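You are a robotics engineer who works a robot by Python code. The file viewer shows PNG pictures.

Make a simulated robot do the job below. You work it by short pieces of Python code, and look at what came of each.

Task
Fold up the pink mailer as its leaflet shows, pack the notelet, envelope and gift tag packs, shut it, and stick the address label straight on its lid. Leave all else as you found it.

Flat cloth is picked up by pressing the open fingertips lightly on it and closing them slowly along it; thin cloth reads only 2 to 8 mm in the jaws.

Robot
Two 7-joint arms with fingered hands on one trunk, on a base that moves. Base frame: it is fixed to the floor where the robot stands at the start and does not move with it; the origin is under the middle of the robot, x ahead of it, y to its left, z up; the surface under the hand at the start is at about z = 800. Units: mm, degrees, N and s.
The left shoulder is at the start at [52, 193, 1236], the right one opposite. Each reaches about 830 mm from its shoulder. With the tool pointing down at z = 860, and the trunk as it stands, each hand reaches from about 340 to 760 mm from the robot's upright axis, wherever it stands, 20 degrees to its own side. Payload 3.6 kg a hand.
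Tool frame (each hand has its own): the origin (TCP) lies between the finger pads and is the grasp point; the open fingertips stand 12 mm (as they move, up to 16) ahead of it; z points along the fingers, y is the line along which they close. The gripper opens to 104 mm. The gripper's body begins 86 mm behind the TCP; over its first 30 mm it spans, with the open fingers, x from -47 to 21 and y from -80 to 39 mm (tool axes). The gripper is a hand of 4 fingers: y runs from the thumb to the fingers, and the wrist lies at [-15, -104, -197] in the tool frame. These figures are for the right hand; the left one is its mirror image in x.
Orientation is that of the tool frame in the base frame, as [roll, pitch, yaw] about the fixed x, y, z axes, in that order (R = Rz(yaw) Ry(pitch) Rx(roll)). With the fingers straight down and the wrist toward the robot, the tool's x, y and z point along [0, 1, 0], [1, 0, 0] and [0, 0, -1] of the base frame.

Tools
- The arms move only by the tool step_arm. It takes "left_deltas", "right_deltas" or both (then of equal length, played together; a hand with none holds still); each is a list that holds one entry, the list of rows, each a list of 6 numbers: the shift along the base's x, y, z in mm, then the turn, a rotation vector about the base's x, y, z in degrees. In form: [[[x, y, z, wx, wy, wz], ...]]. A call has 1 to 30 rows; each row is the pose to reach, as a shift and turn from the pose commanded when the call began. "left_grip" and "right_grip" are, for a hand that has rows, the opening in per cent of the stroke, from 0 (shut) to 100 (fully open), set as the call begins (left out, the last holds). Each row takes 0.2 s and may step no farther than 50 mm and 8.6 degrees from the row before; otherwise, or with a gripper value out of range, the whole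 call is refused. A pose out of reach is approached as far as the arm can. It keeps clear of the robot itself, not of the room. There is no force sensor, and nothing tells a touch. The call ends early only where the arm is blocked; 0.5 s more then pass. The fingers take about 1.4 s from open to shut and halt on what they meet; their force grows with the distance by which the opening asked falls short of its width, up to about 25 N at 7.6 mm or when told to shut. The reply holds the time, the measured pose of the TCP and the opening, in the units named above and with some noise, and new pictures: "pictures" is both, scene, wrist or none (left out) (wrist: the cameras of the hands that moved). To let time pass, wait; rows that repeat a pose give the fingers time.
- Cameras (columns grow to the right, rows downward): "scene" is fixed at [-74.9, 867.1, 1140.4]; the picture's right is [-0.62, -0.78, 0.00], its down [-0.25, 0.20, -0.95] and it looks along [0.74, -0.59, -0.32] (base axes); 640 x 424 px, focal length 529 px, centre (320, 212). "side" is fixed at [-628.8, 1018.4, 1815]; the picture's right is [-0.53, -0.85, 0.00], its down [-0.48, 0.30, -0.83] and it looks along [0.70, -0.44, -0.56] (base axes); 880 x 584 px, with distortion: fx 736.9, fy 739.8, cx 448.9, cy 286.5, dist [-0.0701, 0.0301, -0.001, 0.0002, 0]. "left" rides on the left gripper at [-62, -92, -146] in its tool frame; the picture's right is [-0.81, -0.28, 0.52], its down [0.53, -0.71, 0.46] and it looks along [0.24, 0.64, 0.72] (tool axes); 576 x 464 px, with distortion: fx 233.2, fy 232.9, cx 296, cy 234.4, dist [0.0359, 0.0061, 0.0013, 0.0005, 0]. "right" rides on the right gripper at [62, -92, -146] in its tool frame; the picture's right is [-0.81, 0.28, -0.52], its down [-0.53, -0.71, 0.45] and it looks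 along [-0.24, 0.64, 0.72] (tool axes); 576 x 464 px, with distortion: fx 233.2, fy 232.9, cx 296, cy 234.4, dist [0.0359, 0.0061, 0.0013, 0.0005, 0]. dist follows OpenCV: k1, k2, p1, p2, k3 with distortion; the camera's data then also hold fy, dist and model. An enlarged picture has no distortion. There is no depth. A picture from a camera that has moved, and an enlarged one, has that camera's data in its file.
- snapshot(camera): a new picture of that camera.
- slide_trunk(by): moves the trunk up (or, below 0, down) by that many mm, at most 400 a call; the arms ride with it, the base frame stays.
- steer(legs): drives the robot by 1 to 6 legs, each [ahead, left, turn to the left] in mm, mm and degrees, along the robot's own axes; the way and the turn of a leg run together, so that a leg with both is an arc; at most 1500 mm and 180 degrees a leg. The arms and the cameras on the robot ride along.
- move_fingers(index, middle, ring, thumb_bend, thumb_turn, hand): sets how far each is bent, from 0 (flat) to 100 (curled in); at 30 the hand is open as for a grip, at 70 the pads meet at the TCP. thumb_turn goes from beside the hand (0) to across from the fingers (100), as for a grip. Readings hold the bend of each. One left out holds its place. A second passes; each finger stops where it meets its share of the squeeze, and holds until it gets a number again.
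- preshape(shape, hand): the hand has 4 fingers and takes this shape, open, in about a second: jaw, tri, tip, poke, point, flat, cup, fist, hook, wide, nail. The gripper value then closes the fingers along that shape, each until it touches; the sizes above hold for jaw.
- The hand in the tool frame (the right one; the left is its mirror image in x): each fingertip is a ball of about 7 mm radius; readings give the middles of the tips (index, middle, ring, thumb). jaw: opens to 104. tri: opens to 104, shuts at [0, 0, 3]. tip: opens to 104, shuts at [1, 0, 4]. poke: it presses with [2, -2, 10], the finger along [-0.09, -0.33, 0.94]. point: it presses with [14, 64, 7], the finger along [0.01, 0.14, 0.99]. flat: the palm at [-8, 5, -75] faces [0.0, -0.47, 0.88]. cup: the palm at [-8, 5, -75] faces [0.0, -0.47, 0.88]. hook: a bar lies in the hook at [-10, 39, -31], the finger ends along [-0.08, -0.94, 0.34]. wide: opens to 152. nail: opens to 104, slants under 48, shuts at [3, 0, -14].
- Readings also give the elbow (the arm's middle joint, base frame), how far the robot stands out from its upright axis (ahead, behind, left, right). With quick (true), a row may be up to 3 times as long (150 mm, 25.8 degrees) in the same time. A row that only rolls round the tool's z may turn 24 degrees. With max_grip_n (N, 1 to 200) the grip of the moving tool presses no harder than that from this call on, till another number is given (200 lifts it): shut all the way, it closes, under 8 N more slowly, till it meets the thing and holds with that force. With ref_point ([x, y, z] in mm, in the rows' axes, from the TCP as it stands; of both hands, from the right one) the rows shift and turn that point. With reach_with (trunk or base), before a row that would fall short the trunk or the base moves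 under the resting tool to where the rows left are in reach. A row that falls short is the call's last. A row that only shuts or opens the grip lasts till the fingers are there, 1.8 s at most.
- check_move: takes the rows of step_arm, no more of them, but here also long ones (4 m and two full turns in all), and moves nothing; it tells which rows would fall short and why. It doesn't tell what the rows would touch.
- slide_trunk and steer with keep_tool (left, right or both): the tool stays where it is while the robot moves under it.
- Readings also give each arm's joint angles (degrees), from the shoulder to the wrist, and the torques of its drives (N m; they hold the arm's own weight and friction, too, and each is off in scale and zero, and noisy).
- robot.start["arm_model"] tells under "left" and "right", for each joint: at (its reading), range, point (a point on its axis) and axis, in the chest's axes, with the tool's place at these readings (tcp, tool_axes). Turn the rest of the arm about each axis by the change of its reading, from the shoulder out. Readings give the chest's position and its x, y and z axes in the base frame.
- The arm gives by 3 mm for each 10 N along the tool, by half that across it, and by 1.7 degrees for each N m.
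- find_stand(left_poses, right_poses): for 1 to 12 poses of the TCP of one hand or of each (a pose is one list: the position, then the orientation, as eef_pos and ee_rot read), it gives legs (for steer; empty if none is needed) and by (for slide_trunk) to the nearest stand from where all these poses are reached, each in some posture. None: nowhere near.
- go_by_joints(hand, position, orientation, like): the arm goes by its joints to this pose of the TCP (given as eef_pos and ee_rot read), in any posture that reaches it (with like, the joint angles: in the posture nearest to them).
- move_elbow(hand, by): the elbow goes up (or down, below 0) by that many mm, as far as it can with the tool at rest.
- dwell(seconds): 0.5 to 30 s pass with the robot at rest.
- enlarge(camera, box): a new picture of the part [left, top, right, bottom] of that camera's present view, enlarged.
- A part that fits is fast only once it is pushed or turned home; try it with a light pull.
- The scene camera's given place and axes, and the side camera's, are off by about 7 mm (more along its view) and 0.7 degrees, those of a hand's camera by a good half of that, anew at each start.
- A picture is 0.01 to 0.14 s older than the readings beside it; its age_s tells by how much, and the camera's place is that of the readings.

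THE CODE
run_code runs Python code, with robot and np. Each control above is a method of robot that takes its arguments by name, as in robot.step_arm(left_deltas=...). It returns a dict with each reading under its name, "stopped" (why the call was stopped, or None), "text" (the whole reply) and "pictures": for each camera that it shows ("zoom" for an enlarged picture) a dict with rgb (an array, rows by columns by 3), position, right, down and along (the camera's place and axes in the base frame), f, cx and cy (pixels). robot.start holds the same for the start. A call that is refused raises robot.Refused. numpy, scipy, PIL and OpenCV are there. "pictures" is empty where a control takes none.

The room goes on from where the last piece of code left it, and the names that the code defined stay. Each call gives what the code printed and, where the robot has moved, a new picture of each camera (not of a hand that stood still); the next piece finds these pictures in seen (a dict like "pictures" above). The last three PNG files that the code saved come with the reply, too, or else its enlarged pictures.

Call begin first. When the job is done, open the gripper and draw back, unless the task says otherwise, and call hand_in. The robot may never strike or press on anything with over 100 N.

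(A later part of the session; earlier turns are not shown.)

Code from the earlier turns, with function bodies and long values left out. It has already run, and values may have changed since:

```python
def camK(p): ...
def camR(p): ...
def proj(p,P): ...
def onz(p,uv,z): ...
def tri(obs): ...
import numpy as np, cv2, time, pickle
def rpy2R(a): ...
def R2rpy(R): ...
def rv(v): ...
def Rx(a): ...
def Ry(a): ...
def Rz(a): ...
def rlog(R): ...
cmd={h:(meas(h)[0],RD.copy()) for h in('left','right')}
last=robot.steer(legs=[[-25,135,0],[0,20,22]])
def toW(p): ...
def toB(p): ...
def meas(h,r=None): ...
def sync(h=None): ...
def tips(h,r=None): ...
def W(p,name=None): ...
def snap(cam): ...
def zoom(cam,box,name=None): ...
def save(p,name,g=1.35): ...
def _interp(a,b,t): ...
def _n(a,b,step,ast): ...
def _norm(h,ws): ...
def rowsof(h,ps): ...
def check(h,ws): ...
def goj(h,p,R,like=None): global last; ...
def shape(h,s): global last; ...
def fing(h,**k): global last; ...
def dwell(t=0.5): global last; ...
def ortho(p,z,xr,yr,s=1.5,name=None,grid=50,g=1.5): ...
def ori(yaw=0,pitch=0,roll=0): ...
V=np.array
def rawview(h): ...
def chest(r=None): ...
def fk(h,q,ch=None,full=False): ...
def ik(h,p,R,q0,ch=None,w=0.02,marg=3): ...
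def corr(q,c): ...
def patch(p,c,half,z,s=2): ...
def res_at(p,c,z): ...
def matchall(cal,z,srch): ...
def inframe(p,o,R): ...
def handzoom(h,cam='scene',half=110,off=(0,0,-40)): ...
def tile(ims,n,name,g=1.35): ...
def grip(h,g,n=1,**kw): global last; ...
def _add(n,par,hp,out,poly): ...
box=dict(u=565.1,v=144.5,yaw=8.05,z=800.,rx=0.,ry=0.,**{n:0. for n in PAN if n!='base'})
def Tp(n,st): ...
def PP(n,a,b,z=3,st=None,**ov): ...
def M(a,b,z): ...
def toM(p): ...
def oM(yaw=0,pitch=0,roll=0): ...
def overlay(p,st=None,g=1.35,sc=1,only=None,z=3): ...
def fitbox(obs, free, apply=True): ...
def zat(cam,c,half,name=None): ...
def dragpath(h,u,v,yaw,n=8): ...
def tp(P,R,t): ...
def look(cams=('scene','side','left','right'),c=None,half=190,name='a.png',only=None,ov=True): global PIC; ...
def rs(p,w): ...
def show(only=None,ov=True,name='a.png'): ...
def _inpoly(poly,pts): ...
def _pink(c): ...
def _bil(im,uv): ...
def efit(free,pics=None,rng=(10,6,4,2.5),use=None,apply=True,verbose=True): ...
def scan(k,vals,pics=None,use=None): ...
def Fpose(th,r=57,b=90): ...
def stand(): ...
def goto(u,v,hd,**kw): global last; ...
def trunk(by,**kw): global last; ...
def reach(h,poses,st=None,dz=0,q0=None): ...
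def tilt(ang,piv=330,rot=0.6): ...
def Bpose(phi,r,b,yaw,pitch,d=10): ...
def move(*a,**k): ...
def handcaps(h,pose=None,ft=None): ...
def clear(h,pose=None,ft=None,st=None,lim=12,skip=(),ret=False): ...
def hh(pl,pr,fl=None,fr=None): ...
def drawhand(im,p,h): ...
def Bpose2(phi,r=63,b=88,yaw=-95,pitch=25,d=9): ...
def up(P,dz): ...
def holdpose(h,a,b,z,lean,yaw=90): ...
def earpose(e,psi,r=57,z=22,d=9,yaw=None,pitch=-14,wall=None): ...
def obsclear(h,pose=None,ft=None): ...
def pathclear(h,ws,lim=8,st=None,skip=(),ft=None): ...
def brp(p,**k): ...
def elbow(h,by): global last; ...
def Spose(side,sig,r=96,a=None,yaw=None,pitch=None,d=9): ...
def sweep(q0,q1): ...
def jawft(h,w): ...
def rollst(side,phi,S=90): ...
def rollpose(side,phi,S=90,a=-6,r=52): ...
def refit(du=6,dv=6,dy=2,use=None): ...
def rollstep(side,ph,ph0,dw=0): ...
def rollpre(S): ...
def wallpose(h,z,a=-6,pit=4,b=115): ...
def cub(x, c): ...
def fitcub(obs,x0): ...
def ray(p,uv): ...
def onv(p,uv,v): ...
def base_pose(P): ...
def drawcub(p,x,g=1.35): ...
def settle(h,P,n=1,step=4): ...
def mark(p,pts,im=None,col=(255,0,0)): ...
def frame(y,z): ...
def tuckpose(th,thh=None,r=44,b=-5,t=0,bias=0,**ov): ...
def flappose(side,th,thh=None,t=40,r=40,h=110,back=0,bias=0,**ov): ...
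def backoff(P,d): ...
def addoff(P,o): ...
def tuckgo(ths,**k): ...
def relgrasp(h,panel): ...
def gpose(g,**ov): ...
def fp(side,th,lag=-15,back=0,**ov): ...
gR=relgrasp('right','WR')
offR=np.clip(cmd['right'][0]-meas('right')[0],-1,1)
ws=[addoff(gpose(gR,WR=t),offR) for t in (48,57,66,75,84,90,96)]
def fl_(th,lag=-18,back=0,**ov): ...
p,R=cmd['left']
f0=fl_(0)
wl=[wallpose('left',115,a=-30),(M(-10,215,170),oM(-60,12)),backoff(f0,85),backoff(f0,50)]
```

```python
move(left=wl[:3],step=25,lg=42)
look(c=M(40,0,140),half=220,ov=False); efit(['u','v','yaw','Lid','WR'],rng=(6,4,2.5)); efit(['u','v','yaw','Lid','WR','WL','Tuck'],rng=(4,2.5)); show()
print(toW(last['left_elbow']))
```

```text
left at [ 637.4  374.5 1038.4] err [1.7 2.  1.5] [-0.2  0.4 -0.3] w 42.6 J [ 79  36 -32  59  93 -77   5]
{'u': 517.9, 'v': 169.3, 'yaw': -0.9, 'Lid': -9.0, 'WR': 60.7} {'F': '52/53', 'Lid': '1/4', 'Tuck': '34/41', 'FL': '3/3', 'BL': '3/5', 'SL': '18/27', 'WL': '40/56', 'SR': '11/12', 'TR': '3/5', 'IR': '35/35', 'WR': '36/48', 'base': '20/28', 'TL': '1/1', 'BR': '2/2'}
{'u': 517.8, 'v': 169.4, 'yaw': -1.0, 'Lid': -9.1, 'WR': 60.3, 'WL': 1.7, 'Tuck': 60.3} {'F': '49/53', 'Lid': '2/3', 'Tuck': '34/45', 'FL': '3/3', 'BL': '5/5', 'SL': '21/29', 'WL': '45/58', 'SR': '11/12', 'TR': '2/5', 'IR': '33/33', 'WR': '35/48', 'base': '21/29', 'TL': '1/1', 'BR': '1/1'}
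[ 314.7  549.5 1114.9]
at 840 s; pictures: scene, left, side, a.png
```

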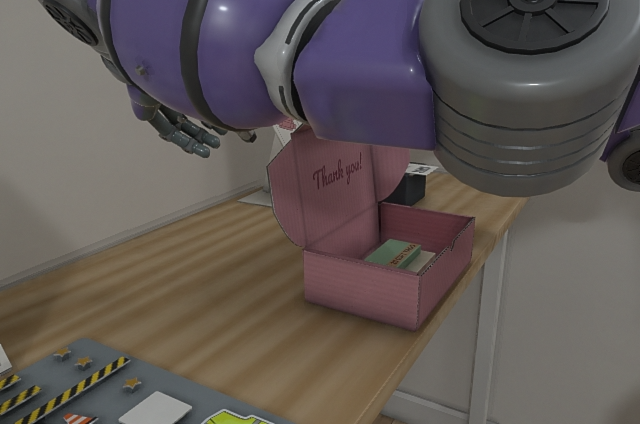

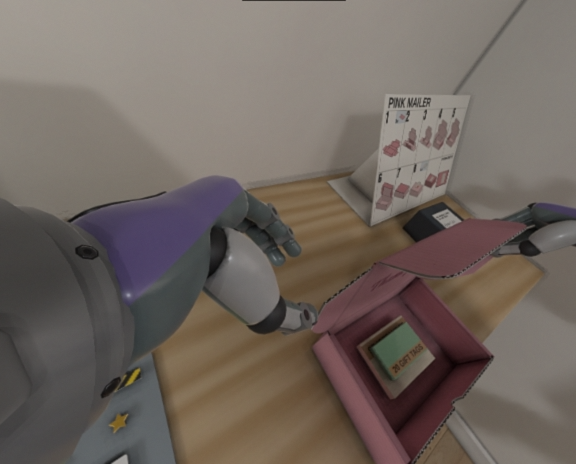

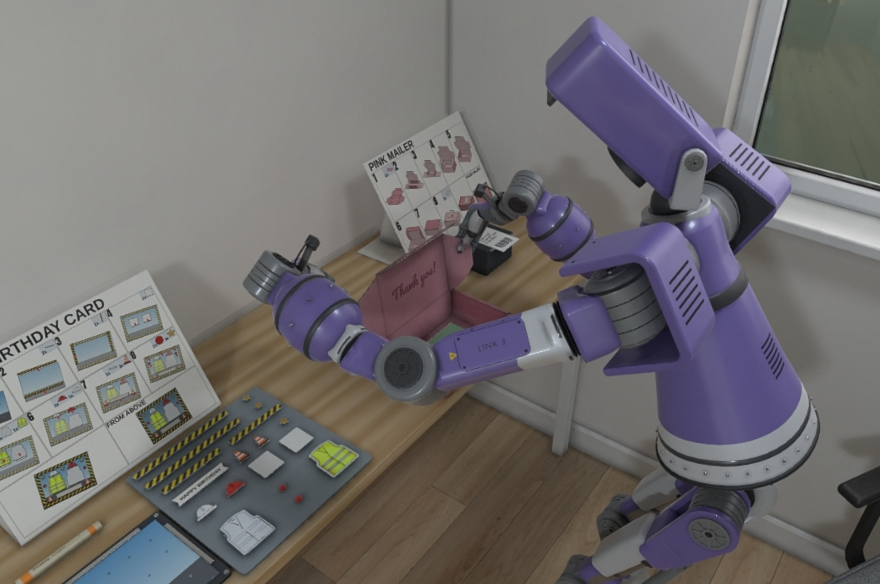

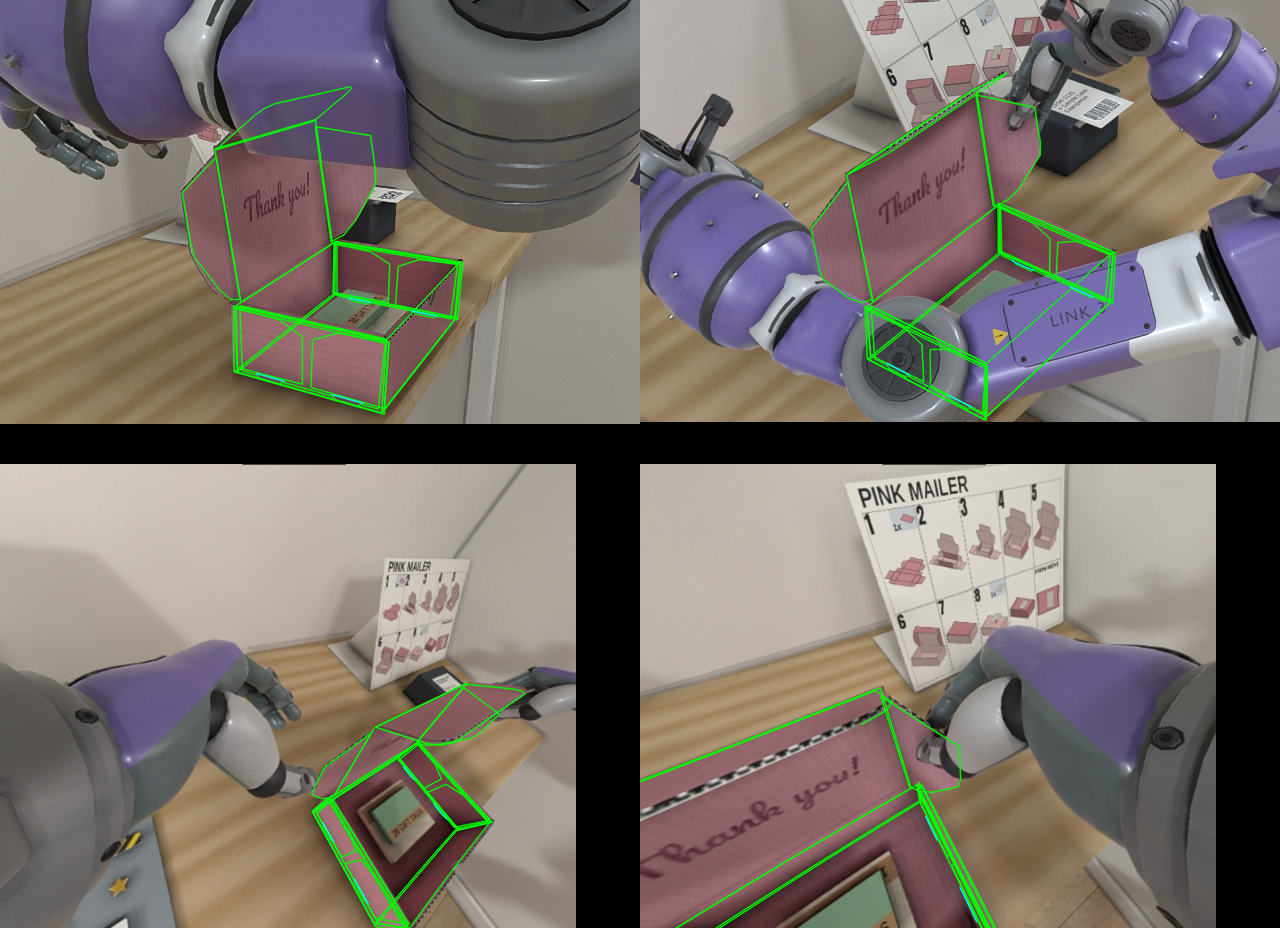

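```python
elbow('left',-60)
box['WL']=0.5
f0=fl_(0)
move(left=[backoff(f0,50),backoff(f0,20)],step=14)
offL=settle('left',f0,step=8)
grip('left',0,3,max_grip_n=18)
gL=relgrasp('left','WL'); offL=cmd['left'][0]-meas('left')[0]; print(offL)
print(check('left',[gpose(gL,WL=t) for t in (20,45,70,102)]))
move(left=[addoff(gpose(gL,WL=t),offL) for t in (9,18,27,36,45)],step=8,ast=5,hold=1)
box['WL']=40
look(c=M(40,0,140),half=220,ov=False); efit(['u','v','yaw','Lid','WL','WR'],rng=(6,4,2.5)); show()
```

```text
left elbow [ 328.7  490.6 1085.6] [ 74  21  -1  59  65 -93   2] None
left at [624.8 329.  993.5] err [-0.3  0.3  2.3] [-0.2 -0.2  0.1] w 42.6 J [ 69  16  -1  61  62 -92   4]
settled left [-0.4  0.1  0.6] offset [-1.7 -0.4 -0.5]
left grip 0 w 0.0 [70.0, 71.0, 71.0, 69.0, 100.0] [[-5.9, 6.4, 3.8], [10.0, 4.0, 3.4], [26.9, 2.0, 2.0], [-0.5, -8.2, 3.4]]
[-1.5 -0.5 -1.1]
every row is in reach
left fingertips at the last pose, as now bent (base frame): [[438.0, 473.0, 987.0], [425.0, 468.0, 978.0], [411.0, 461.0, 970.0], [436.0, 458.0, 984.0]]
left at [588.1 304.7 983.8] err [0.7 0.8 1.1] [-0.  -0.2  0. ] w 0.0 J [ 44  12  -6 112  23 -86  58]
{'u': 512.4, 'v': 166.5, 'yaw': 0.7, 'Lid': -10.4, 'WL': 35.3, 'WR': 62.8} {'F': '26/31', 'B': '2/3', 'SR': '14/14', 'IR': '21/21', 'WR': '30/35', 'BL': '1/1', 'TL': '0/1', 'TR': '1/2', 'WL': '11/12', 'base': '2/4'}
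at 850 s; pictures: scene, left, side, a.png
```

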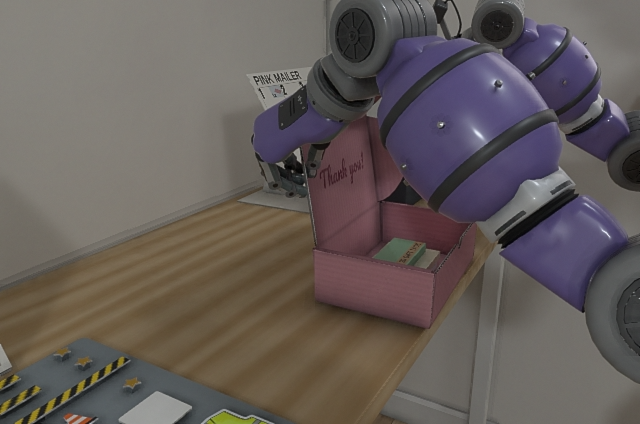

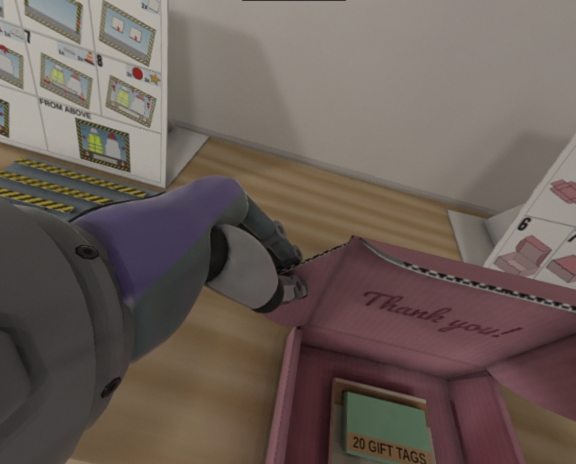

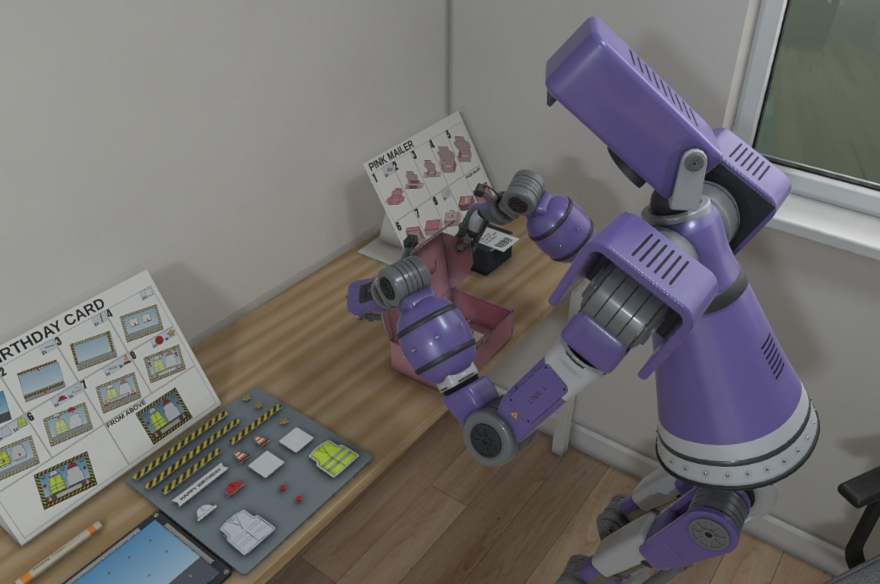

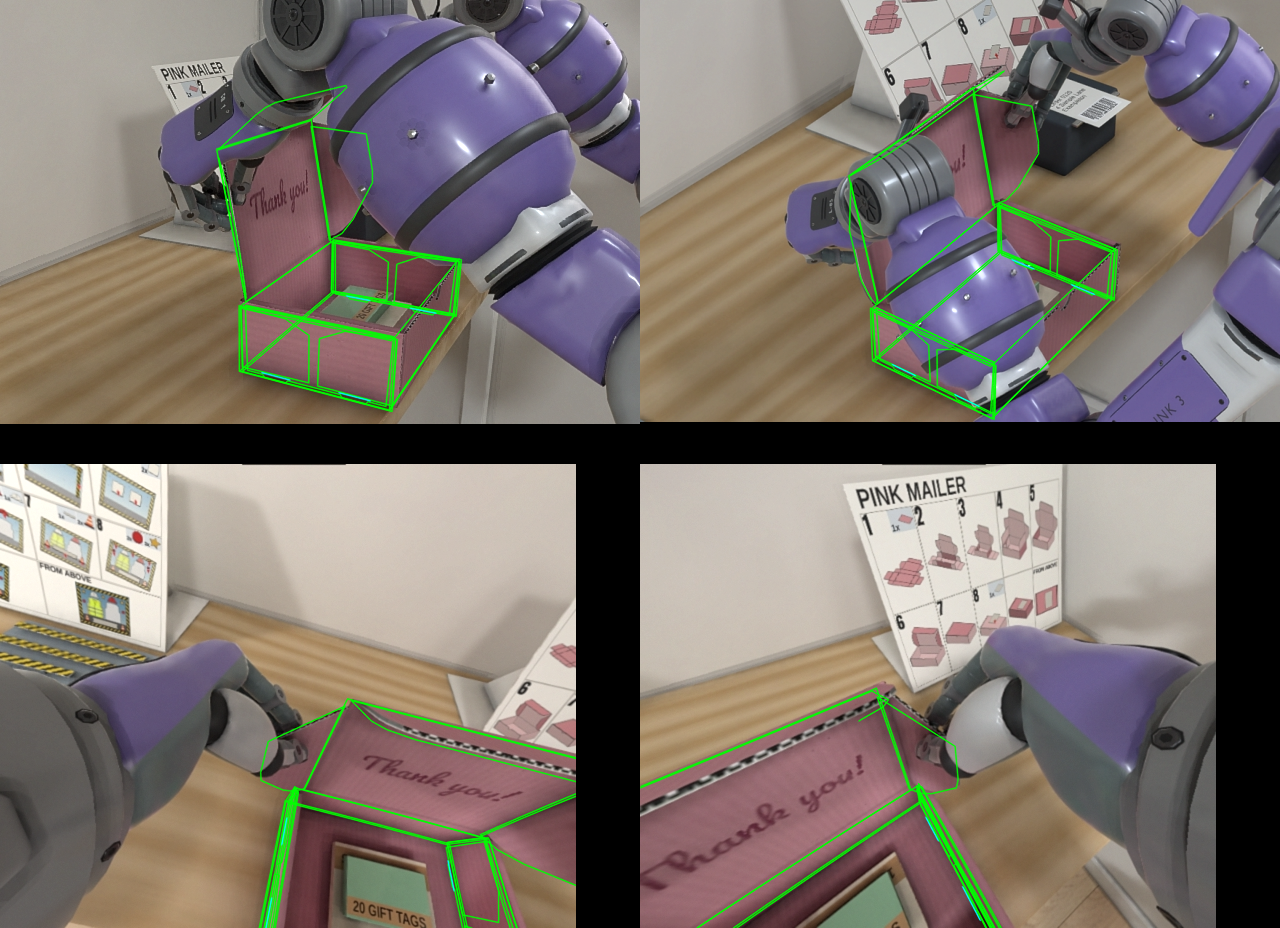

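```python
b0=dict(box)
efit(['u','v','yaw','z','rx','ry','Lid','WL','WR','Tuck'],rng=(8,6,4,2.5)); efit(['u','v','yaw','z','rx','ry','Lid','WL','WR','Tuck'],rng=(4,2.5)); show()
print([toM(PP('base',a,b,0)).round(1)[2] for a,b in [(-76,119),(76,119),(76,-119),(-76,-119)]])
print(meas('left')[0]-cmd['left'][0],meas('right')[0]-cmd['right'][0])
```

```text
{'u': 512.0, 'v': 161.7, 'yaw': 2.0, 'z': 803.0, 'rx': 0.8, 'ry': -1.3, 'Lid': -11.7, 'WL': 28.6, 'WR': 70.2, 'Tuck': 60.4} {'base': '10/15', 'F': '29/32', 'B': '2/2', 'FL': '1/5', 'BL': '6/7', 'SL': '30/31', 'TL': '2/3', 'BR': '2/2', 'SR': '10/12', 'TR': '1/2', 'IR': '26/27', 'WR': '51/57', 'WL': '18/26', 'Lid': '0/1', 'Tuck': '6/8'}
{'u': 511.9, 'v': 161.7, 'yaw': 2.0, 'z': 803.0, 'rx': 0.8, 'ry': -1.3, 'Lid': -11.7, 'WL': 28.8, 'WR': 70.3, 'Tuck': 60.4} {'base': '12/15', 'F': '31/31', 'B': '2/2', 'FL': '0/6', 'BL': '6/7', 'SL': '30/31', 'TL': '2/3', 'BR': '2/2', 'SR': '12/14', 'TR': '2/3', 'IR': '26/27', 'WR': '50/57', 'WL': '15/25', 'Lid': '0/1', 'Tuck': '8/8'}
[np.float64(2.9), np.float64(6.3), np.float64(3.1), np.float64(-0.3)]
[0.7 0.8 1.1] [ 0.7 -2.7  0.5]
at 850 s; pictures: a.png
```

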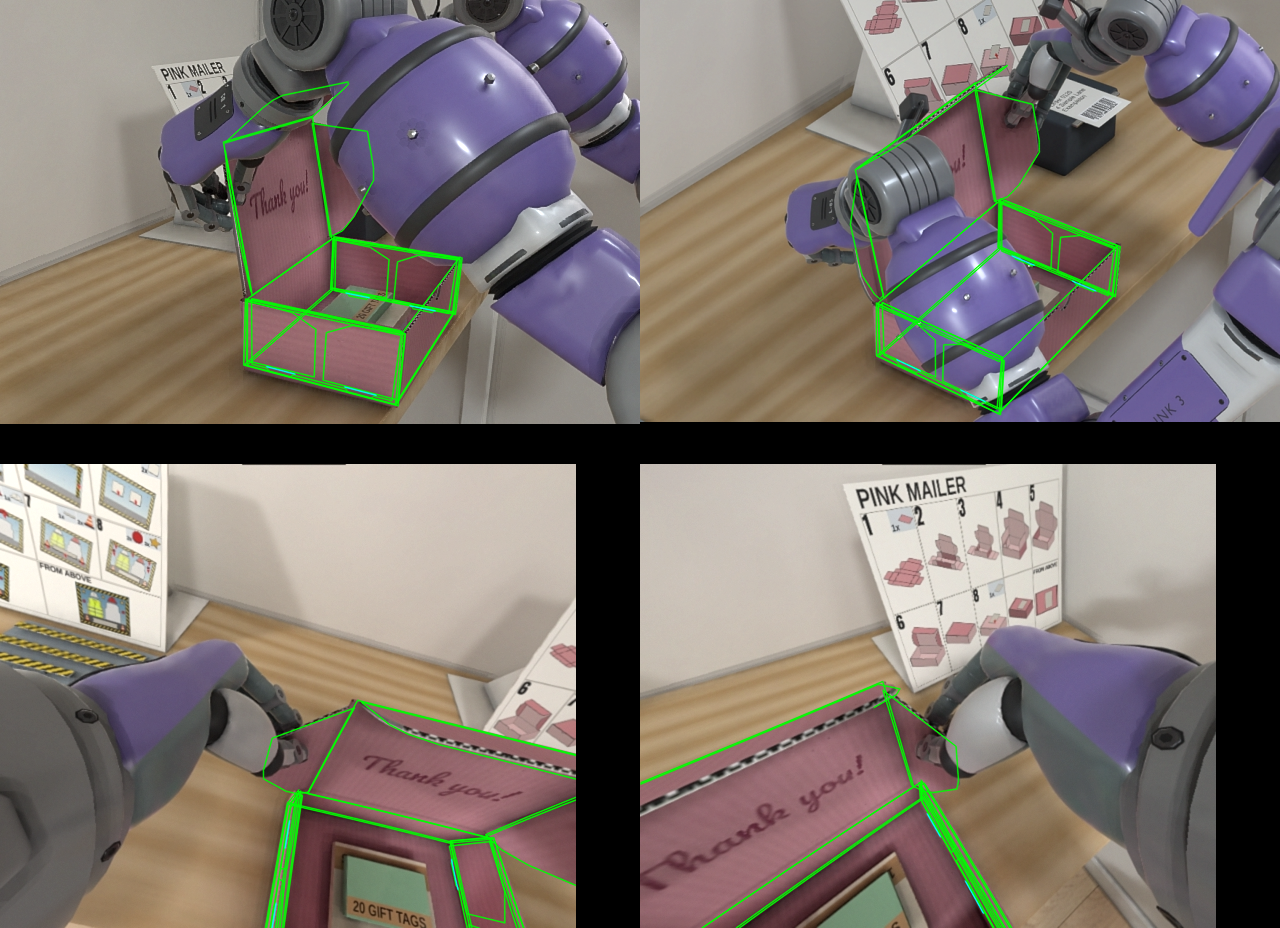

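```python
bfit=dict(box)
box.update(u=517.8,v=169.4,yaw=-1.0,z=800.1,rx=-0.1,ry=-0.1,Lid=-9.1,WR=60.3,Tuck=60.3)
move(left=[addoff(gpose(gL,WL=t),offL) for t in (36,27,18,12)],step=8,ast=5,hold=1)
grip('right',36,2)
grip('left',36,2)
box['WL']=6
look(c=M(40,0,140),half=220,ov=False); efit(['u','v','yaw','Lid','WL','WR'],rng=(8,6,4,2.5)); efit(['u','v','yaw','Lid','WL','WR','Tuck'],rng=(4,2.5)); show()
```

```text
left at [607.5 313.4 980.4] err [-0.7 -0.9  1.3] [-0.1 -0.3  0.1] w 0.0 J [ 57  18  -3  82  58 -85  21]
right grip 36 w 35.5 [55.0, 56.0, 56.0, 56.0, 100.0] [[6.9, 25.7, 3.9], [-11.1, 26.4, 4.1], [-26.2, 26.4, -0.7], [0.1, -26.8, 2.8]]
left grip 36 w 37.7 [55.0, 56.0, 56.0, 55.0, 100.0] [[-5.4, 25.9, 4.5], [10.2, 25.4, 3.2], [27.8, 26.0, -0.1], [-0.1, -26.4, 2.9]]
{'u': 513.1, 'v': 167.8, 'yaw': 0.4, 'Lid': -9.8, 'WL': 6.4, 'WR': 61.0} {'base': '26/32', 'F': '57/57', 'FL': '2/3', 'BL': '5/7', 'SL': '25/28', 'TL': '2/3', 'WL': '19/25', 'BR': '0/2', 'IR': '39/42', 'Lid': '2/2', 'SR': '5/5', 'TR': '2/3', 'WR': '27/33', 'Tuck': '21/34'}
{'u': 513.1, 'v': 167.6, 'yaw': 0.4, 'Lid': -9.9, 'WL': 6.3, 'WR': 60.8, 'Tuck': 60.7} {'base': '24/29', 'F': '57/57', 'FL': '2/3', 'BL': '4/7', 'SL': '25/28', 'TL': '2/3', 'WL': '19/25', 'BR': '0/2', 'IR': '40/43', 'Lid': '2/3', 'SR': '5/5', 'TR': '2/3', 'WR': '30/36', 'Tuck': '23/37'}
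at 855 s; pictures: scene, right, left, side, a.png
```

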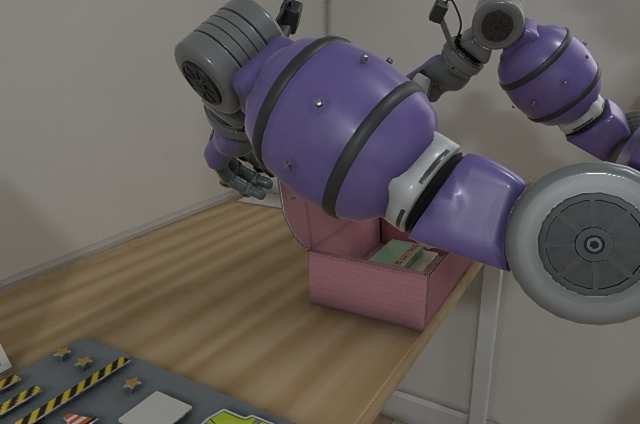

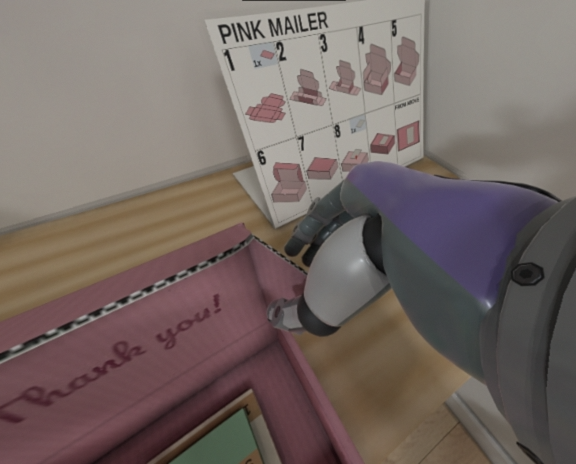

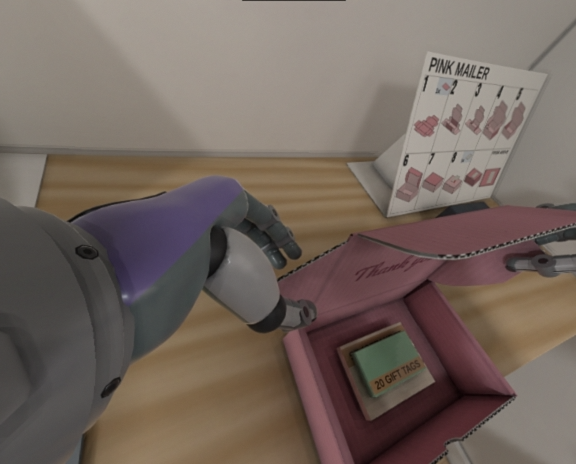

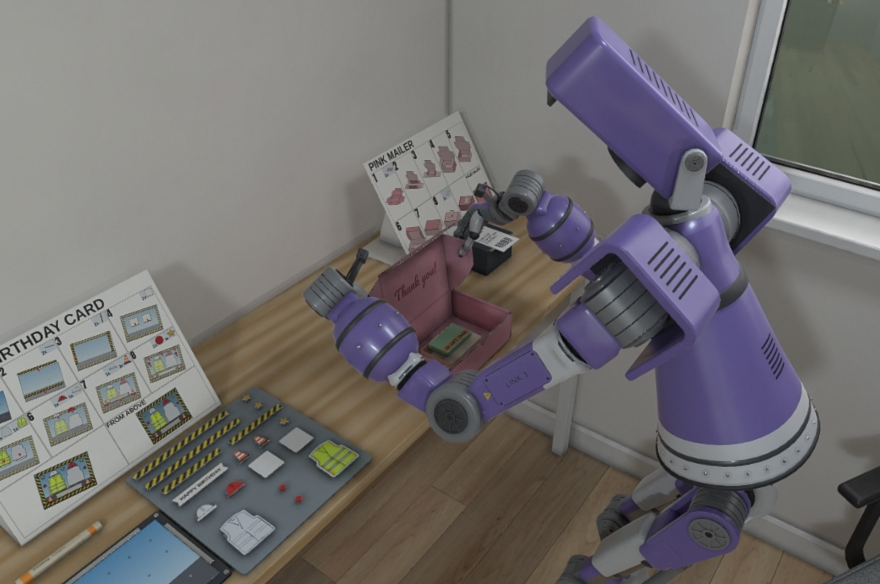

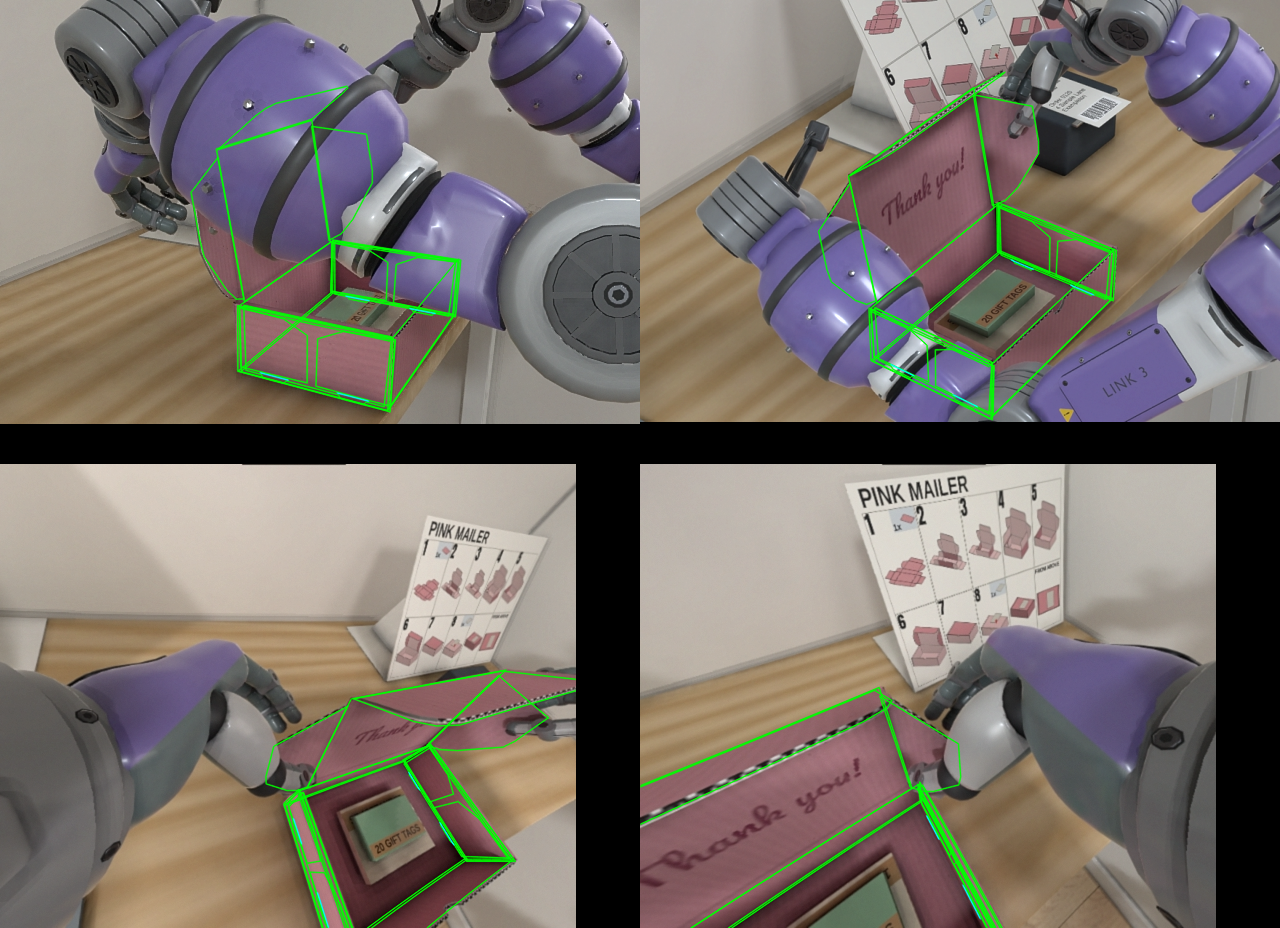

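```python
p,R=cmd['right']
er=Tp('WR',box)[0]@V([0,-1,0])
w1=(p+er*45+V([0,0,8]),R)
wr=[w1,(M(-30,-175,175),oM(40,15)),wallpose('right',115,a=-35),wallpose('right',45,a=-35)]
print(pathclear('right',wr,14)); print(check('right',wr))
```

```text
('IR-i3:14 IR-r3:14 IR-i2:14', {'disp': 155, 'label': 150})
every row is in reach
right fingertips at the last pose, as now bent (base frame): [[407.0, 251.0, 847.0], [424.0, 258.0, 847.0], [438.0, 264.0, 851.0], [434.0, 205.0, 844.0]]
at 855 s; pictures: scene, side
```

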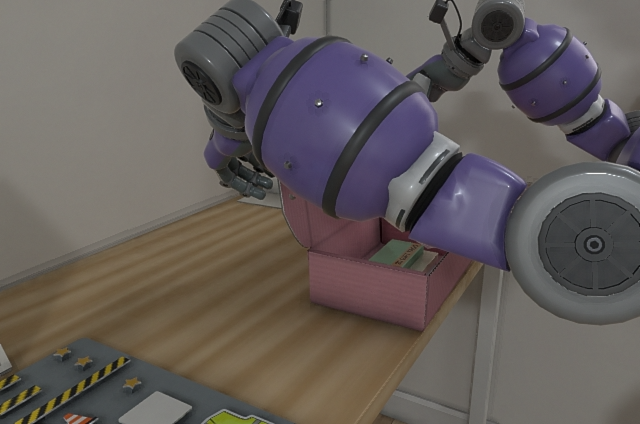

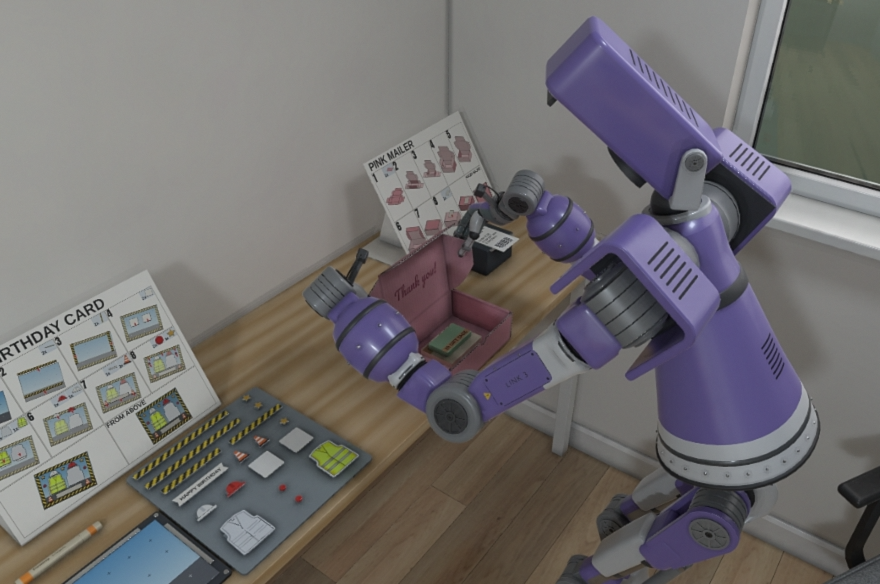

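```python
move(right=wr[:1],step=14,rg=40)
move(right=wr[1:],step=22)
grip('right',0,2,max_grip_n=15)
move(right=[wallpose('right',43,a=-35)],step=5)
f0=fl_(6,lag=-15)
offL=settle('left',f0,step=6)
grip('left',0,3,max_grip_n=18)
gL=relgrasp('left','WL'); offL=np.clip(cmd['left'][0]-meas('left')[0],-1.5,1.5); print(offL)
print(check('left',[gpose(gL,WL=t) for t in (20,45,70,102)]),hh(gpose(gL,WL=102),meas('right')))
move(left=[addoff(gpose(gL,WL=t),offL) for t in (12,20,28,36,44,50)],step=8,ast=5,hold=1)
box['WL']=44
look(c=M(40,0,140),half=220,ov=False); efit(['u','v','yaw','Lid','WL'],rng=(6,4,2.5)); show()
```

```text
right at [ 542.8   20.3 1002.5] err [ 1.3 -1.2  1.1] [-0.2  0.1  0.1] w 39.7 J [  43   16  -14  126    2 -104   75]
right at [480.3  51.2 849.1] err [ 1.3 -1.   0.6] [ 0.1 -0.2  0.2] w 39.8 J [ 52  38 -37  90  84 -76 -65]
right grip 0 w 6.8 [70.0, 69.0, 69.0, 67.0, 100.0] [[6.7, 7.5, 3.1], [-11.1, 9.0, 3.0], [-28.0, 9.2, 0.8], [0.8, -11.2, 2.8]]
right at [480.   51.  848.8] err [ 1.  -1.2  2.3] [ 0.1 -0.3  0.3] w 6.3 J [ 52  38 -37  90  84 -76 -65]
settled left [ 2.3  1.5 -0.9] offset [ 1.6  1.1 -0.6]
left grip 0 w 0.0 [70.0, 71.0, 71.0, 69.0, 100.0] [[-3.6, 5.4, 4.1], [10.7, 3.7, 2.0], [27.8, 0.9, 1.0], [-0.1, -8.3, 3.1]]
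[-0.7 -0.2 -0.2]
every row is in reach
left fingertips at the last pose, as now bent (base frame): [[428.0, 471.0, 986.0], [416.0, 466.0, 979.0], [403.0, 458.0, 971.0], [429.0, 457.0, 984.0]] ('flange', 'palm', 158)
left at [579.9 303.1 986.4] err [-0.1 -1.   2.8] [ 0.   0.1 -0.1] w 0.0 J [ 44  13 -12 116  14 -89  70]
{'u': 515.8, 'v': 162.7, 'yaw': -0.6, 'Lid': -6.4, 'WL': 40.6} {'F': '28/36', 'B': '1/1', 'SL': '29/29', 'TL': '1/2', 'SR': '26/32', 'TR': '2/4', 'IR': '22/22', 'WR': '15/25', 'base': '2/4', 'Tuck': '9/9', 'WL': '10/11', 'BR': '1/1', 'Lid': '0/1', 'IL': '5/6'}
at 871 s; pictures: scene, right, left, side, a.png
```

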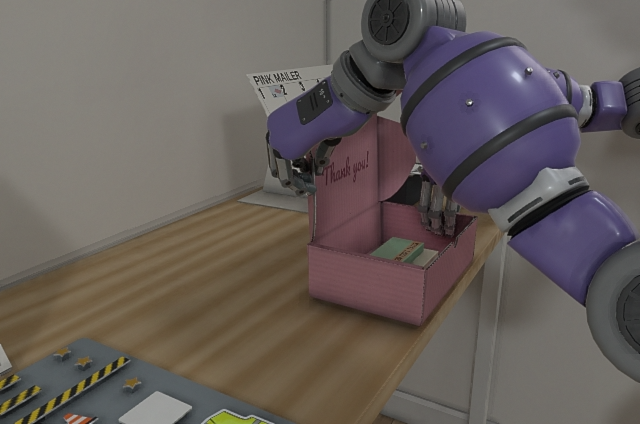

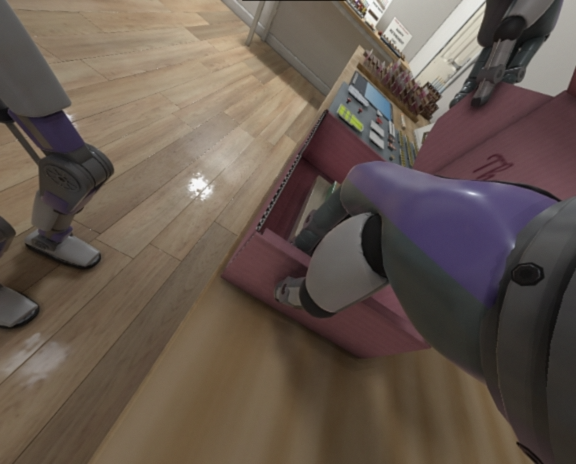

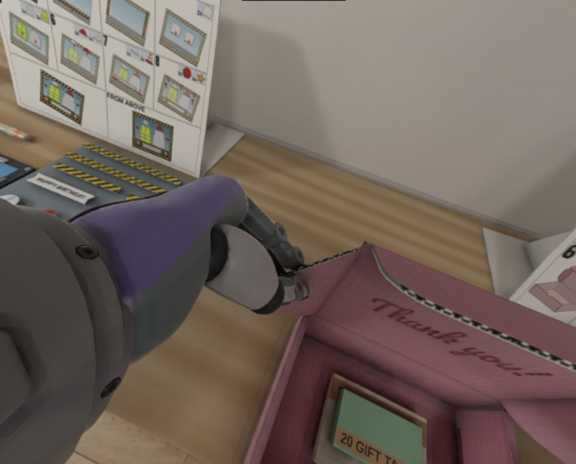

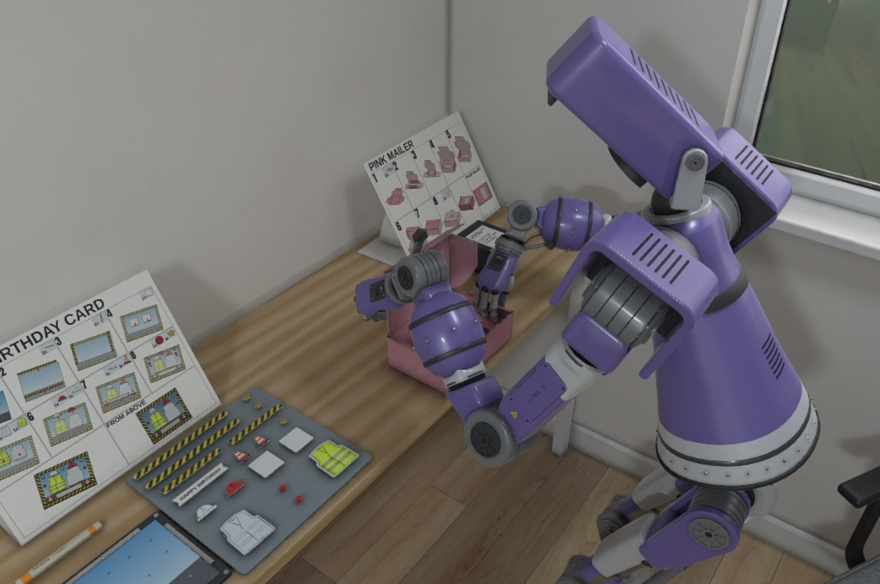

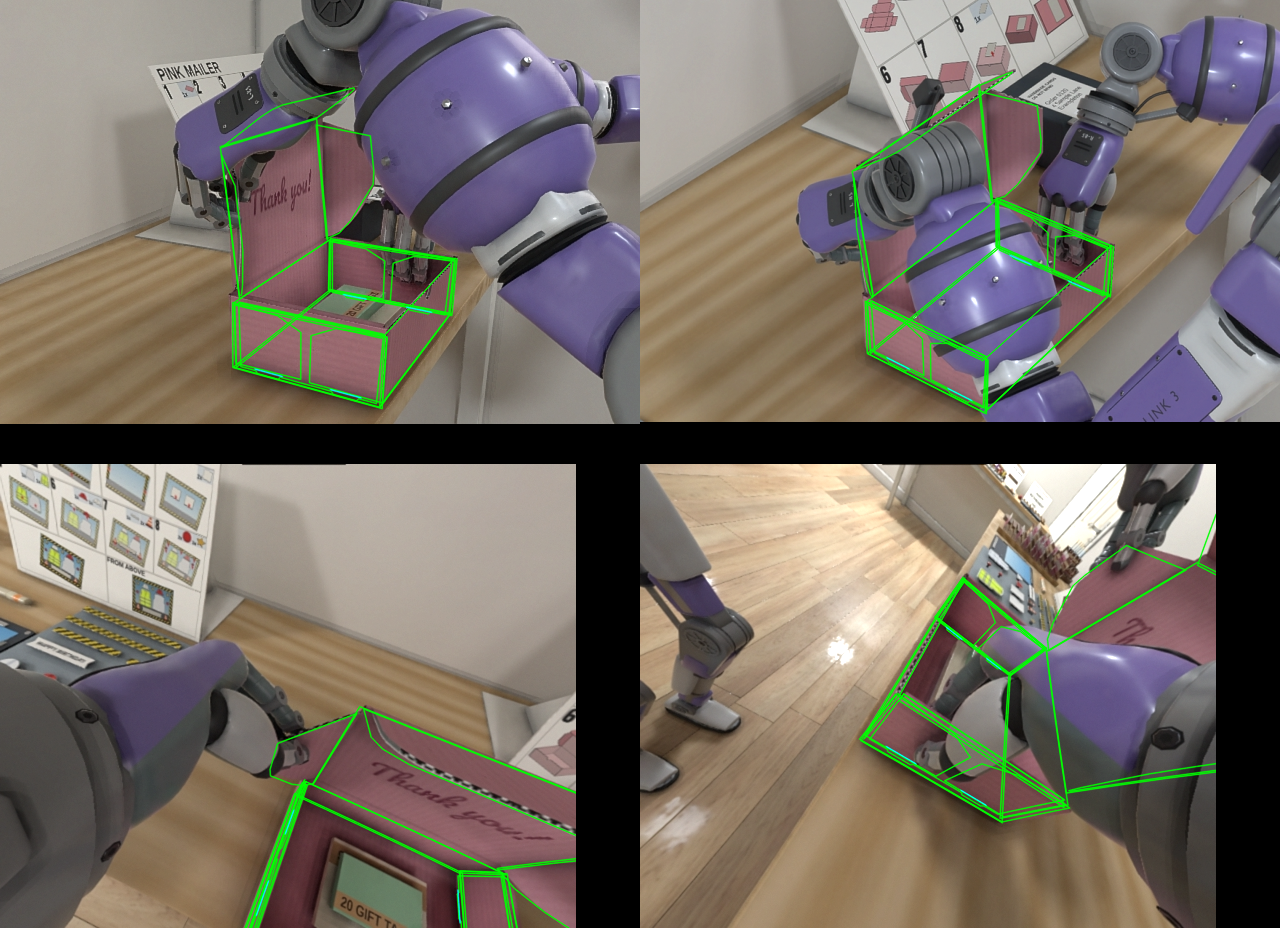

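```python
efit(['u','v','yaw','z','rx','ry','Lid','WL'],rng=(6,4,2.5))
print([toM(PP('base',a,b,0)).round(1)[2] for a,b in [(-76,119),(76,119),(76,-119),(-76,-119)]])
gL=relgrasp('left','WL'); offL=np.clip(cmd['left'][0]-meas('left')[0],-3,3)+V([0,0,-1.]); th0=box['WL']
box.update(z=800.1,rx=-0.1,ry=-0.1,u=514.5,v=166.5,yaw=0)
ws=[addoff(gpose(gL,WL=t),offL) for t in np.linspace(th0+4,97,8)]
print((ws[0][0]-cmd['left'][0]).round(1)); print(check('left',ws))
move(left=ws[:4],step=8,ast=5,hold=1)
box['WL']=float(np.linspace(th0+4,97,8)[3])
look(c=M(40,0,140),half=220,ov=False); print(box['WL']); efit(['u','v','yaw','z','rx','ry','Lid','WL'],rng=(6,4,2.5)); show()
```

```text
{'u': 515.8, 'v': 163.7, 'yaw': -0.7, 'z': 803.6, 'rx': 1.2, 'ry': -0.6, 'Lid': -6.1, 'WL': 37.0} {'F': '35/36', 'B': '2/3', 'FL': '2/2', 'BL': '9/12', 'SL': '32/35', 'TL': '2/2', 'SR': '28/34', 'TR': '3/4', 'IR': '15/22', 'WR': '23/41', 'base': '3/5', 'Lid': '1/3', 'Tuck': '13/15', 'WL': '24/30', 'BR': '1/1', 'IL': '5/6'}
[np.float64(5.3), np.float64(6.8), np.float64(2.0), np.float64(0.4)]
[-4.1  5.6 -7.9]
every row is in reach
left fingertips at the last pose, as now bent (base frame): [[421.0, 468.0, 979.0], [407.0, 462.0, 969.0], [395.0, 451.0, 962.0], [422.0, 454.0, 977.0]]
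left at [564.6 294.1 981.9] err [ 0.6 -0.3  4.7] [-0.3 -0.3  0.1] w 0.0 J [  46   11  -29  118  -12 -104  103]
65.00440312227065
{'u': 514.8, 'v': 164.2, 'yaw': -0.3, 'z': 800.8, 'rx': -0.1, 'ry': -0.3, 'Lid': -4.6, 'WL': 61.6} {'F': '30/31', 'B': '2/2', 'Lid': '2/4', 'FL': '6/9', 'BL': '7/12', 'SL': '38/42', 'TL': '4/4', 'WL': '40/55', 'BR': '0/1', 'SR': '26/29', 'TR': '2/2', 'IR': '9/11', 'WR': '10/17', 'IL': '7/7', 'base': '16/16', 'Tuck': '16/23'}
at 873 s; pictures: scene, left, side, a.png
```

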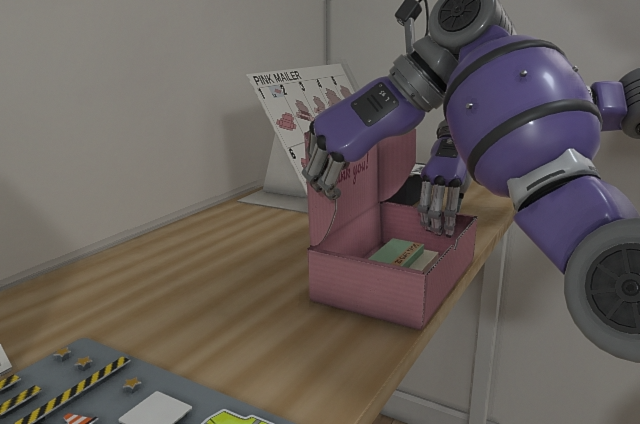

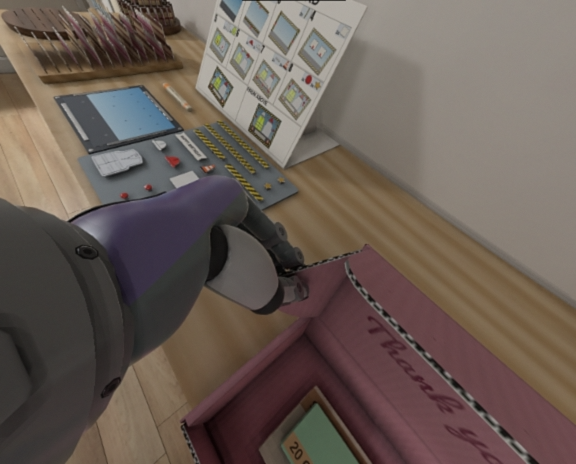

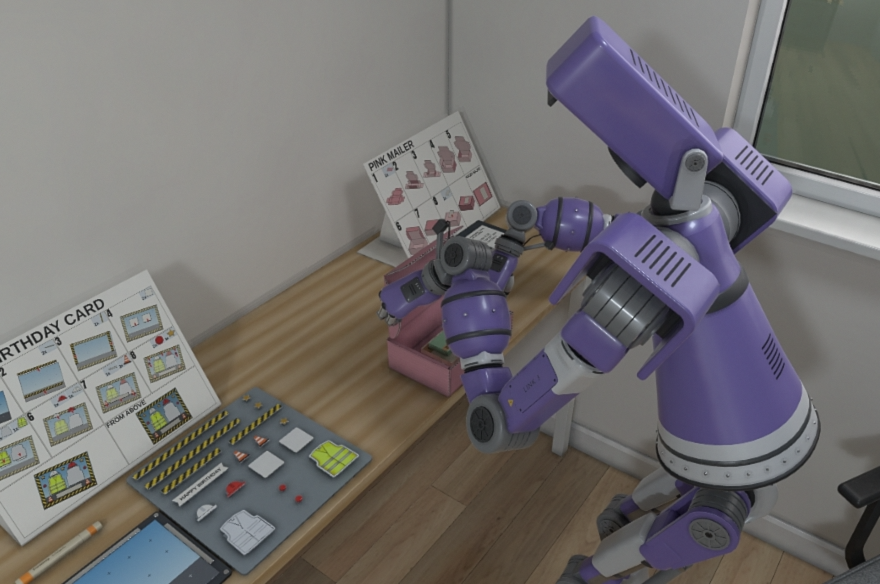

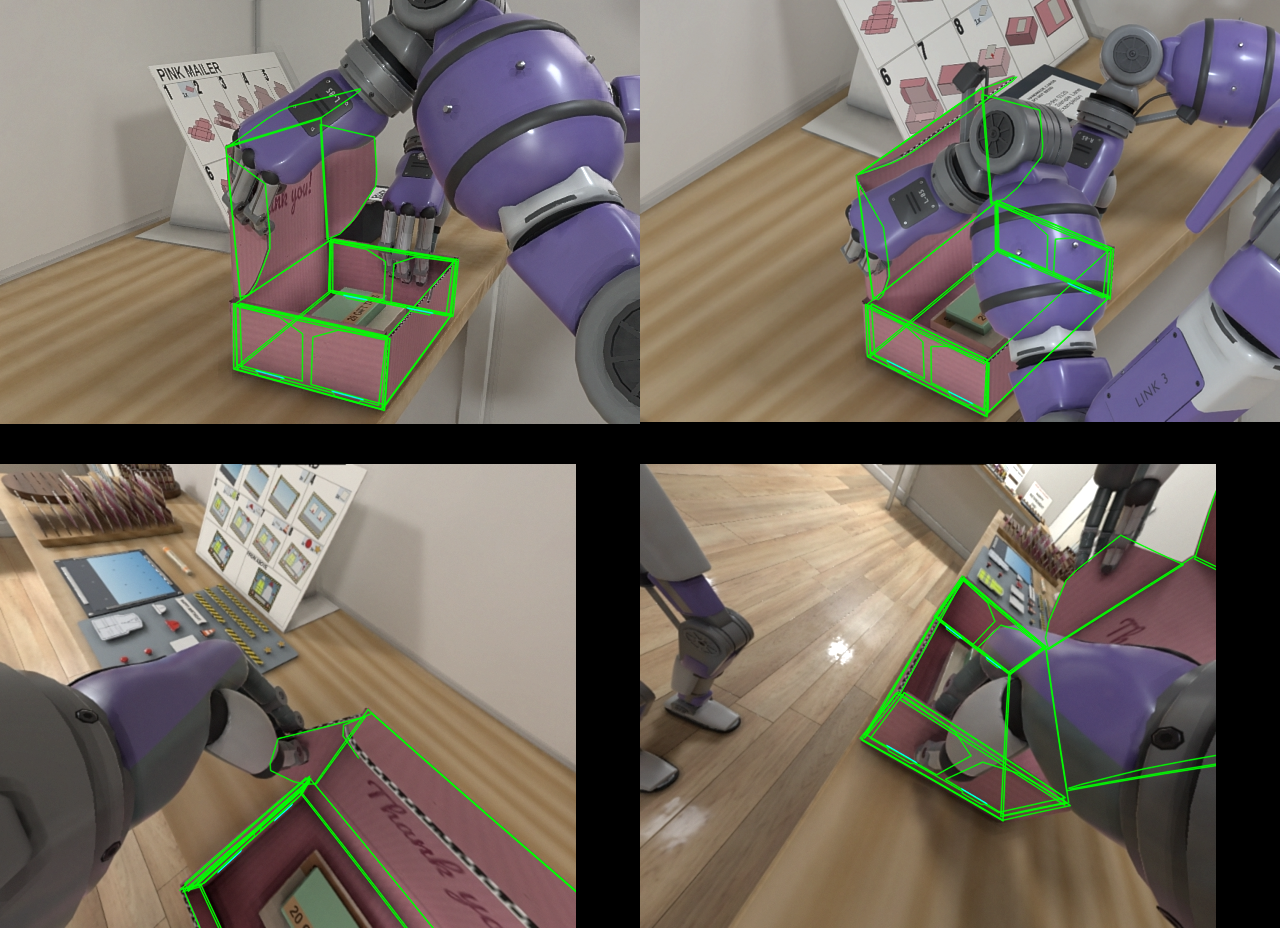

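```python
box.update(z=800.1,rx=-0.1,ry=-0.1)
move(left=ws[4:],step=8,ast=5,hold=2,soft=True)
box['WL']=93
look(c=M(40,0,140),half=220,ov=False); efit(['u','v','yaw','z','rx','ry','Lid','WL'],rng=(6,4,2.5)); show()
```

```text
left at [558.  268.9 981.7] err [-1.5 -0.3  3.9] [ 0.  -0.3 -0.1] w 0.0 J [  48  -12  -30  100  -49 -115  114]
{'u': 514.7, 'v': 165.0, 'yaw': -0.4, 'z': 800.8, 'rx': 0.2, 'ry': -0.3, 'Lid': -5.1, 'WL': 94.7} {'F': '44/47', 'Lid': '2/3', 'FL': '4/8', 'BL': '5/9', 'SL': '37/40', 'WL': '41/60', 'SR': '18/29', 'TR': '2/3', 'IR': '19/20', 'WR': '15/20', 'base': '14/15', 'TL': '2/2', 'IL': '16/25', 'BR': '1/1', 'Tuck': '24/24'}
at 875 s; pictures: scene, left, side, a.png
```

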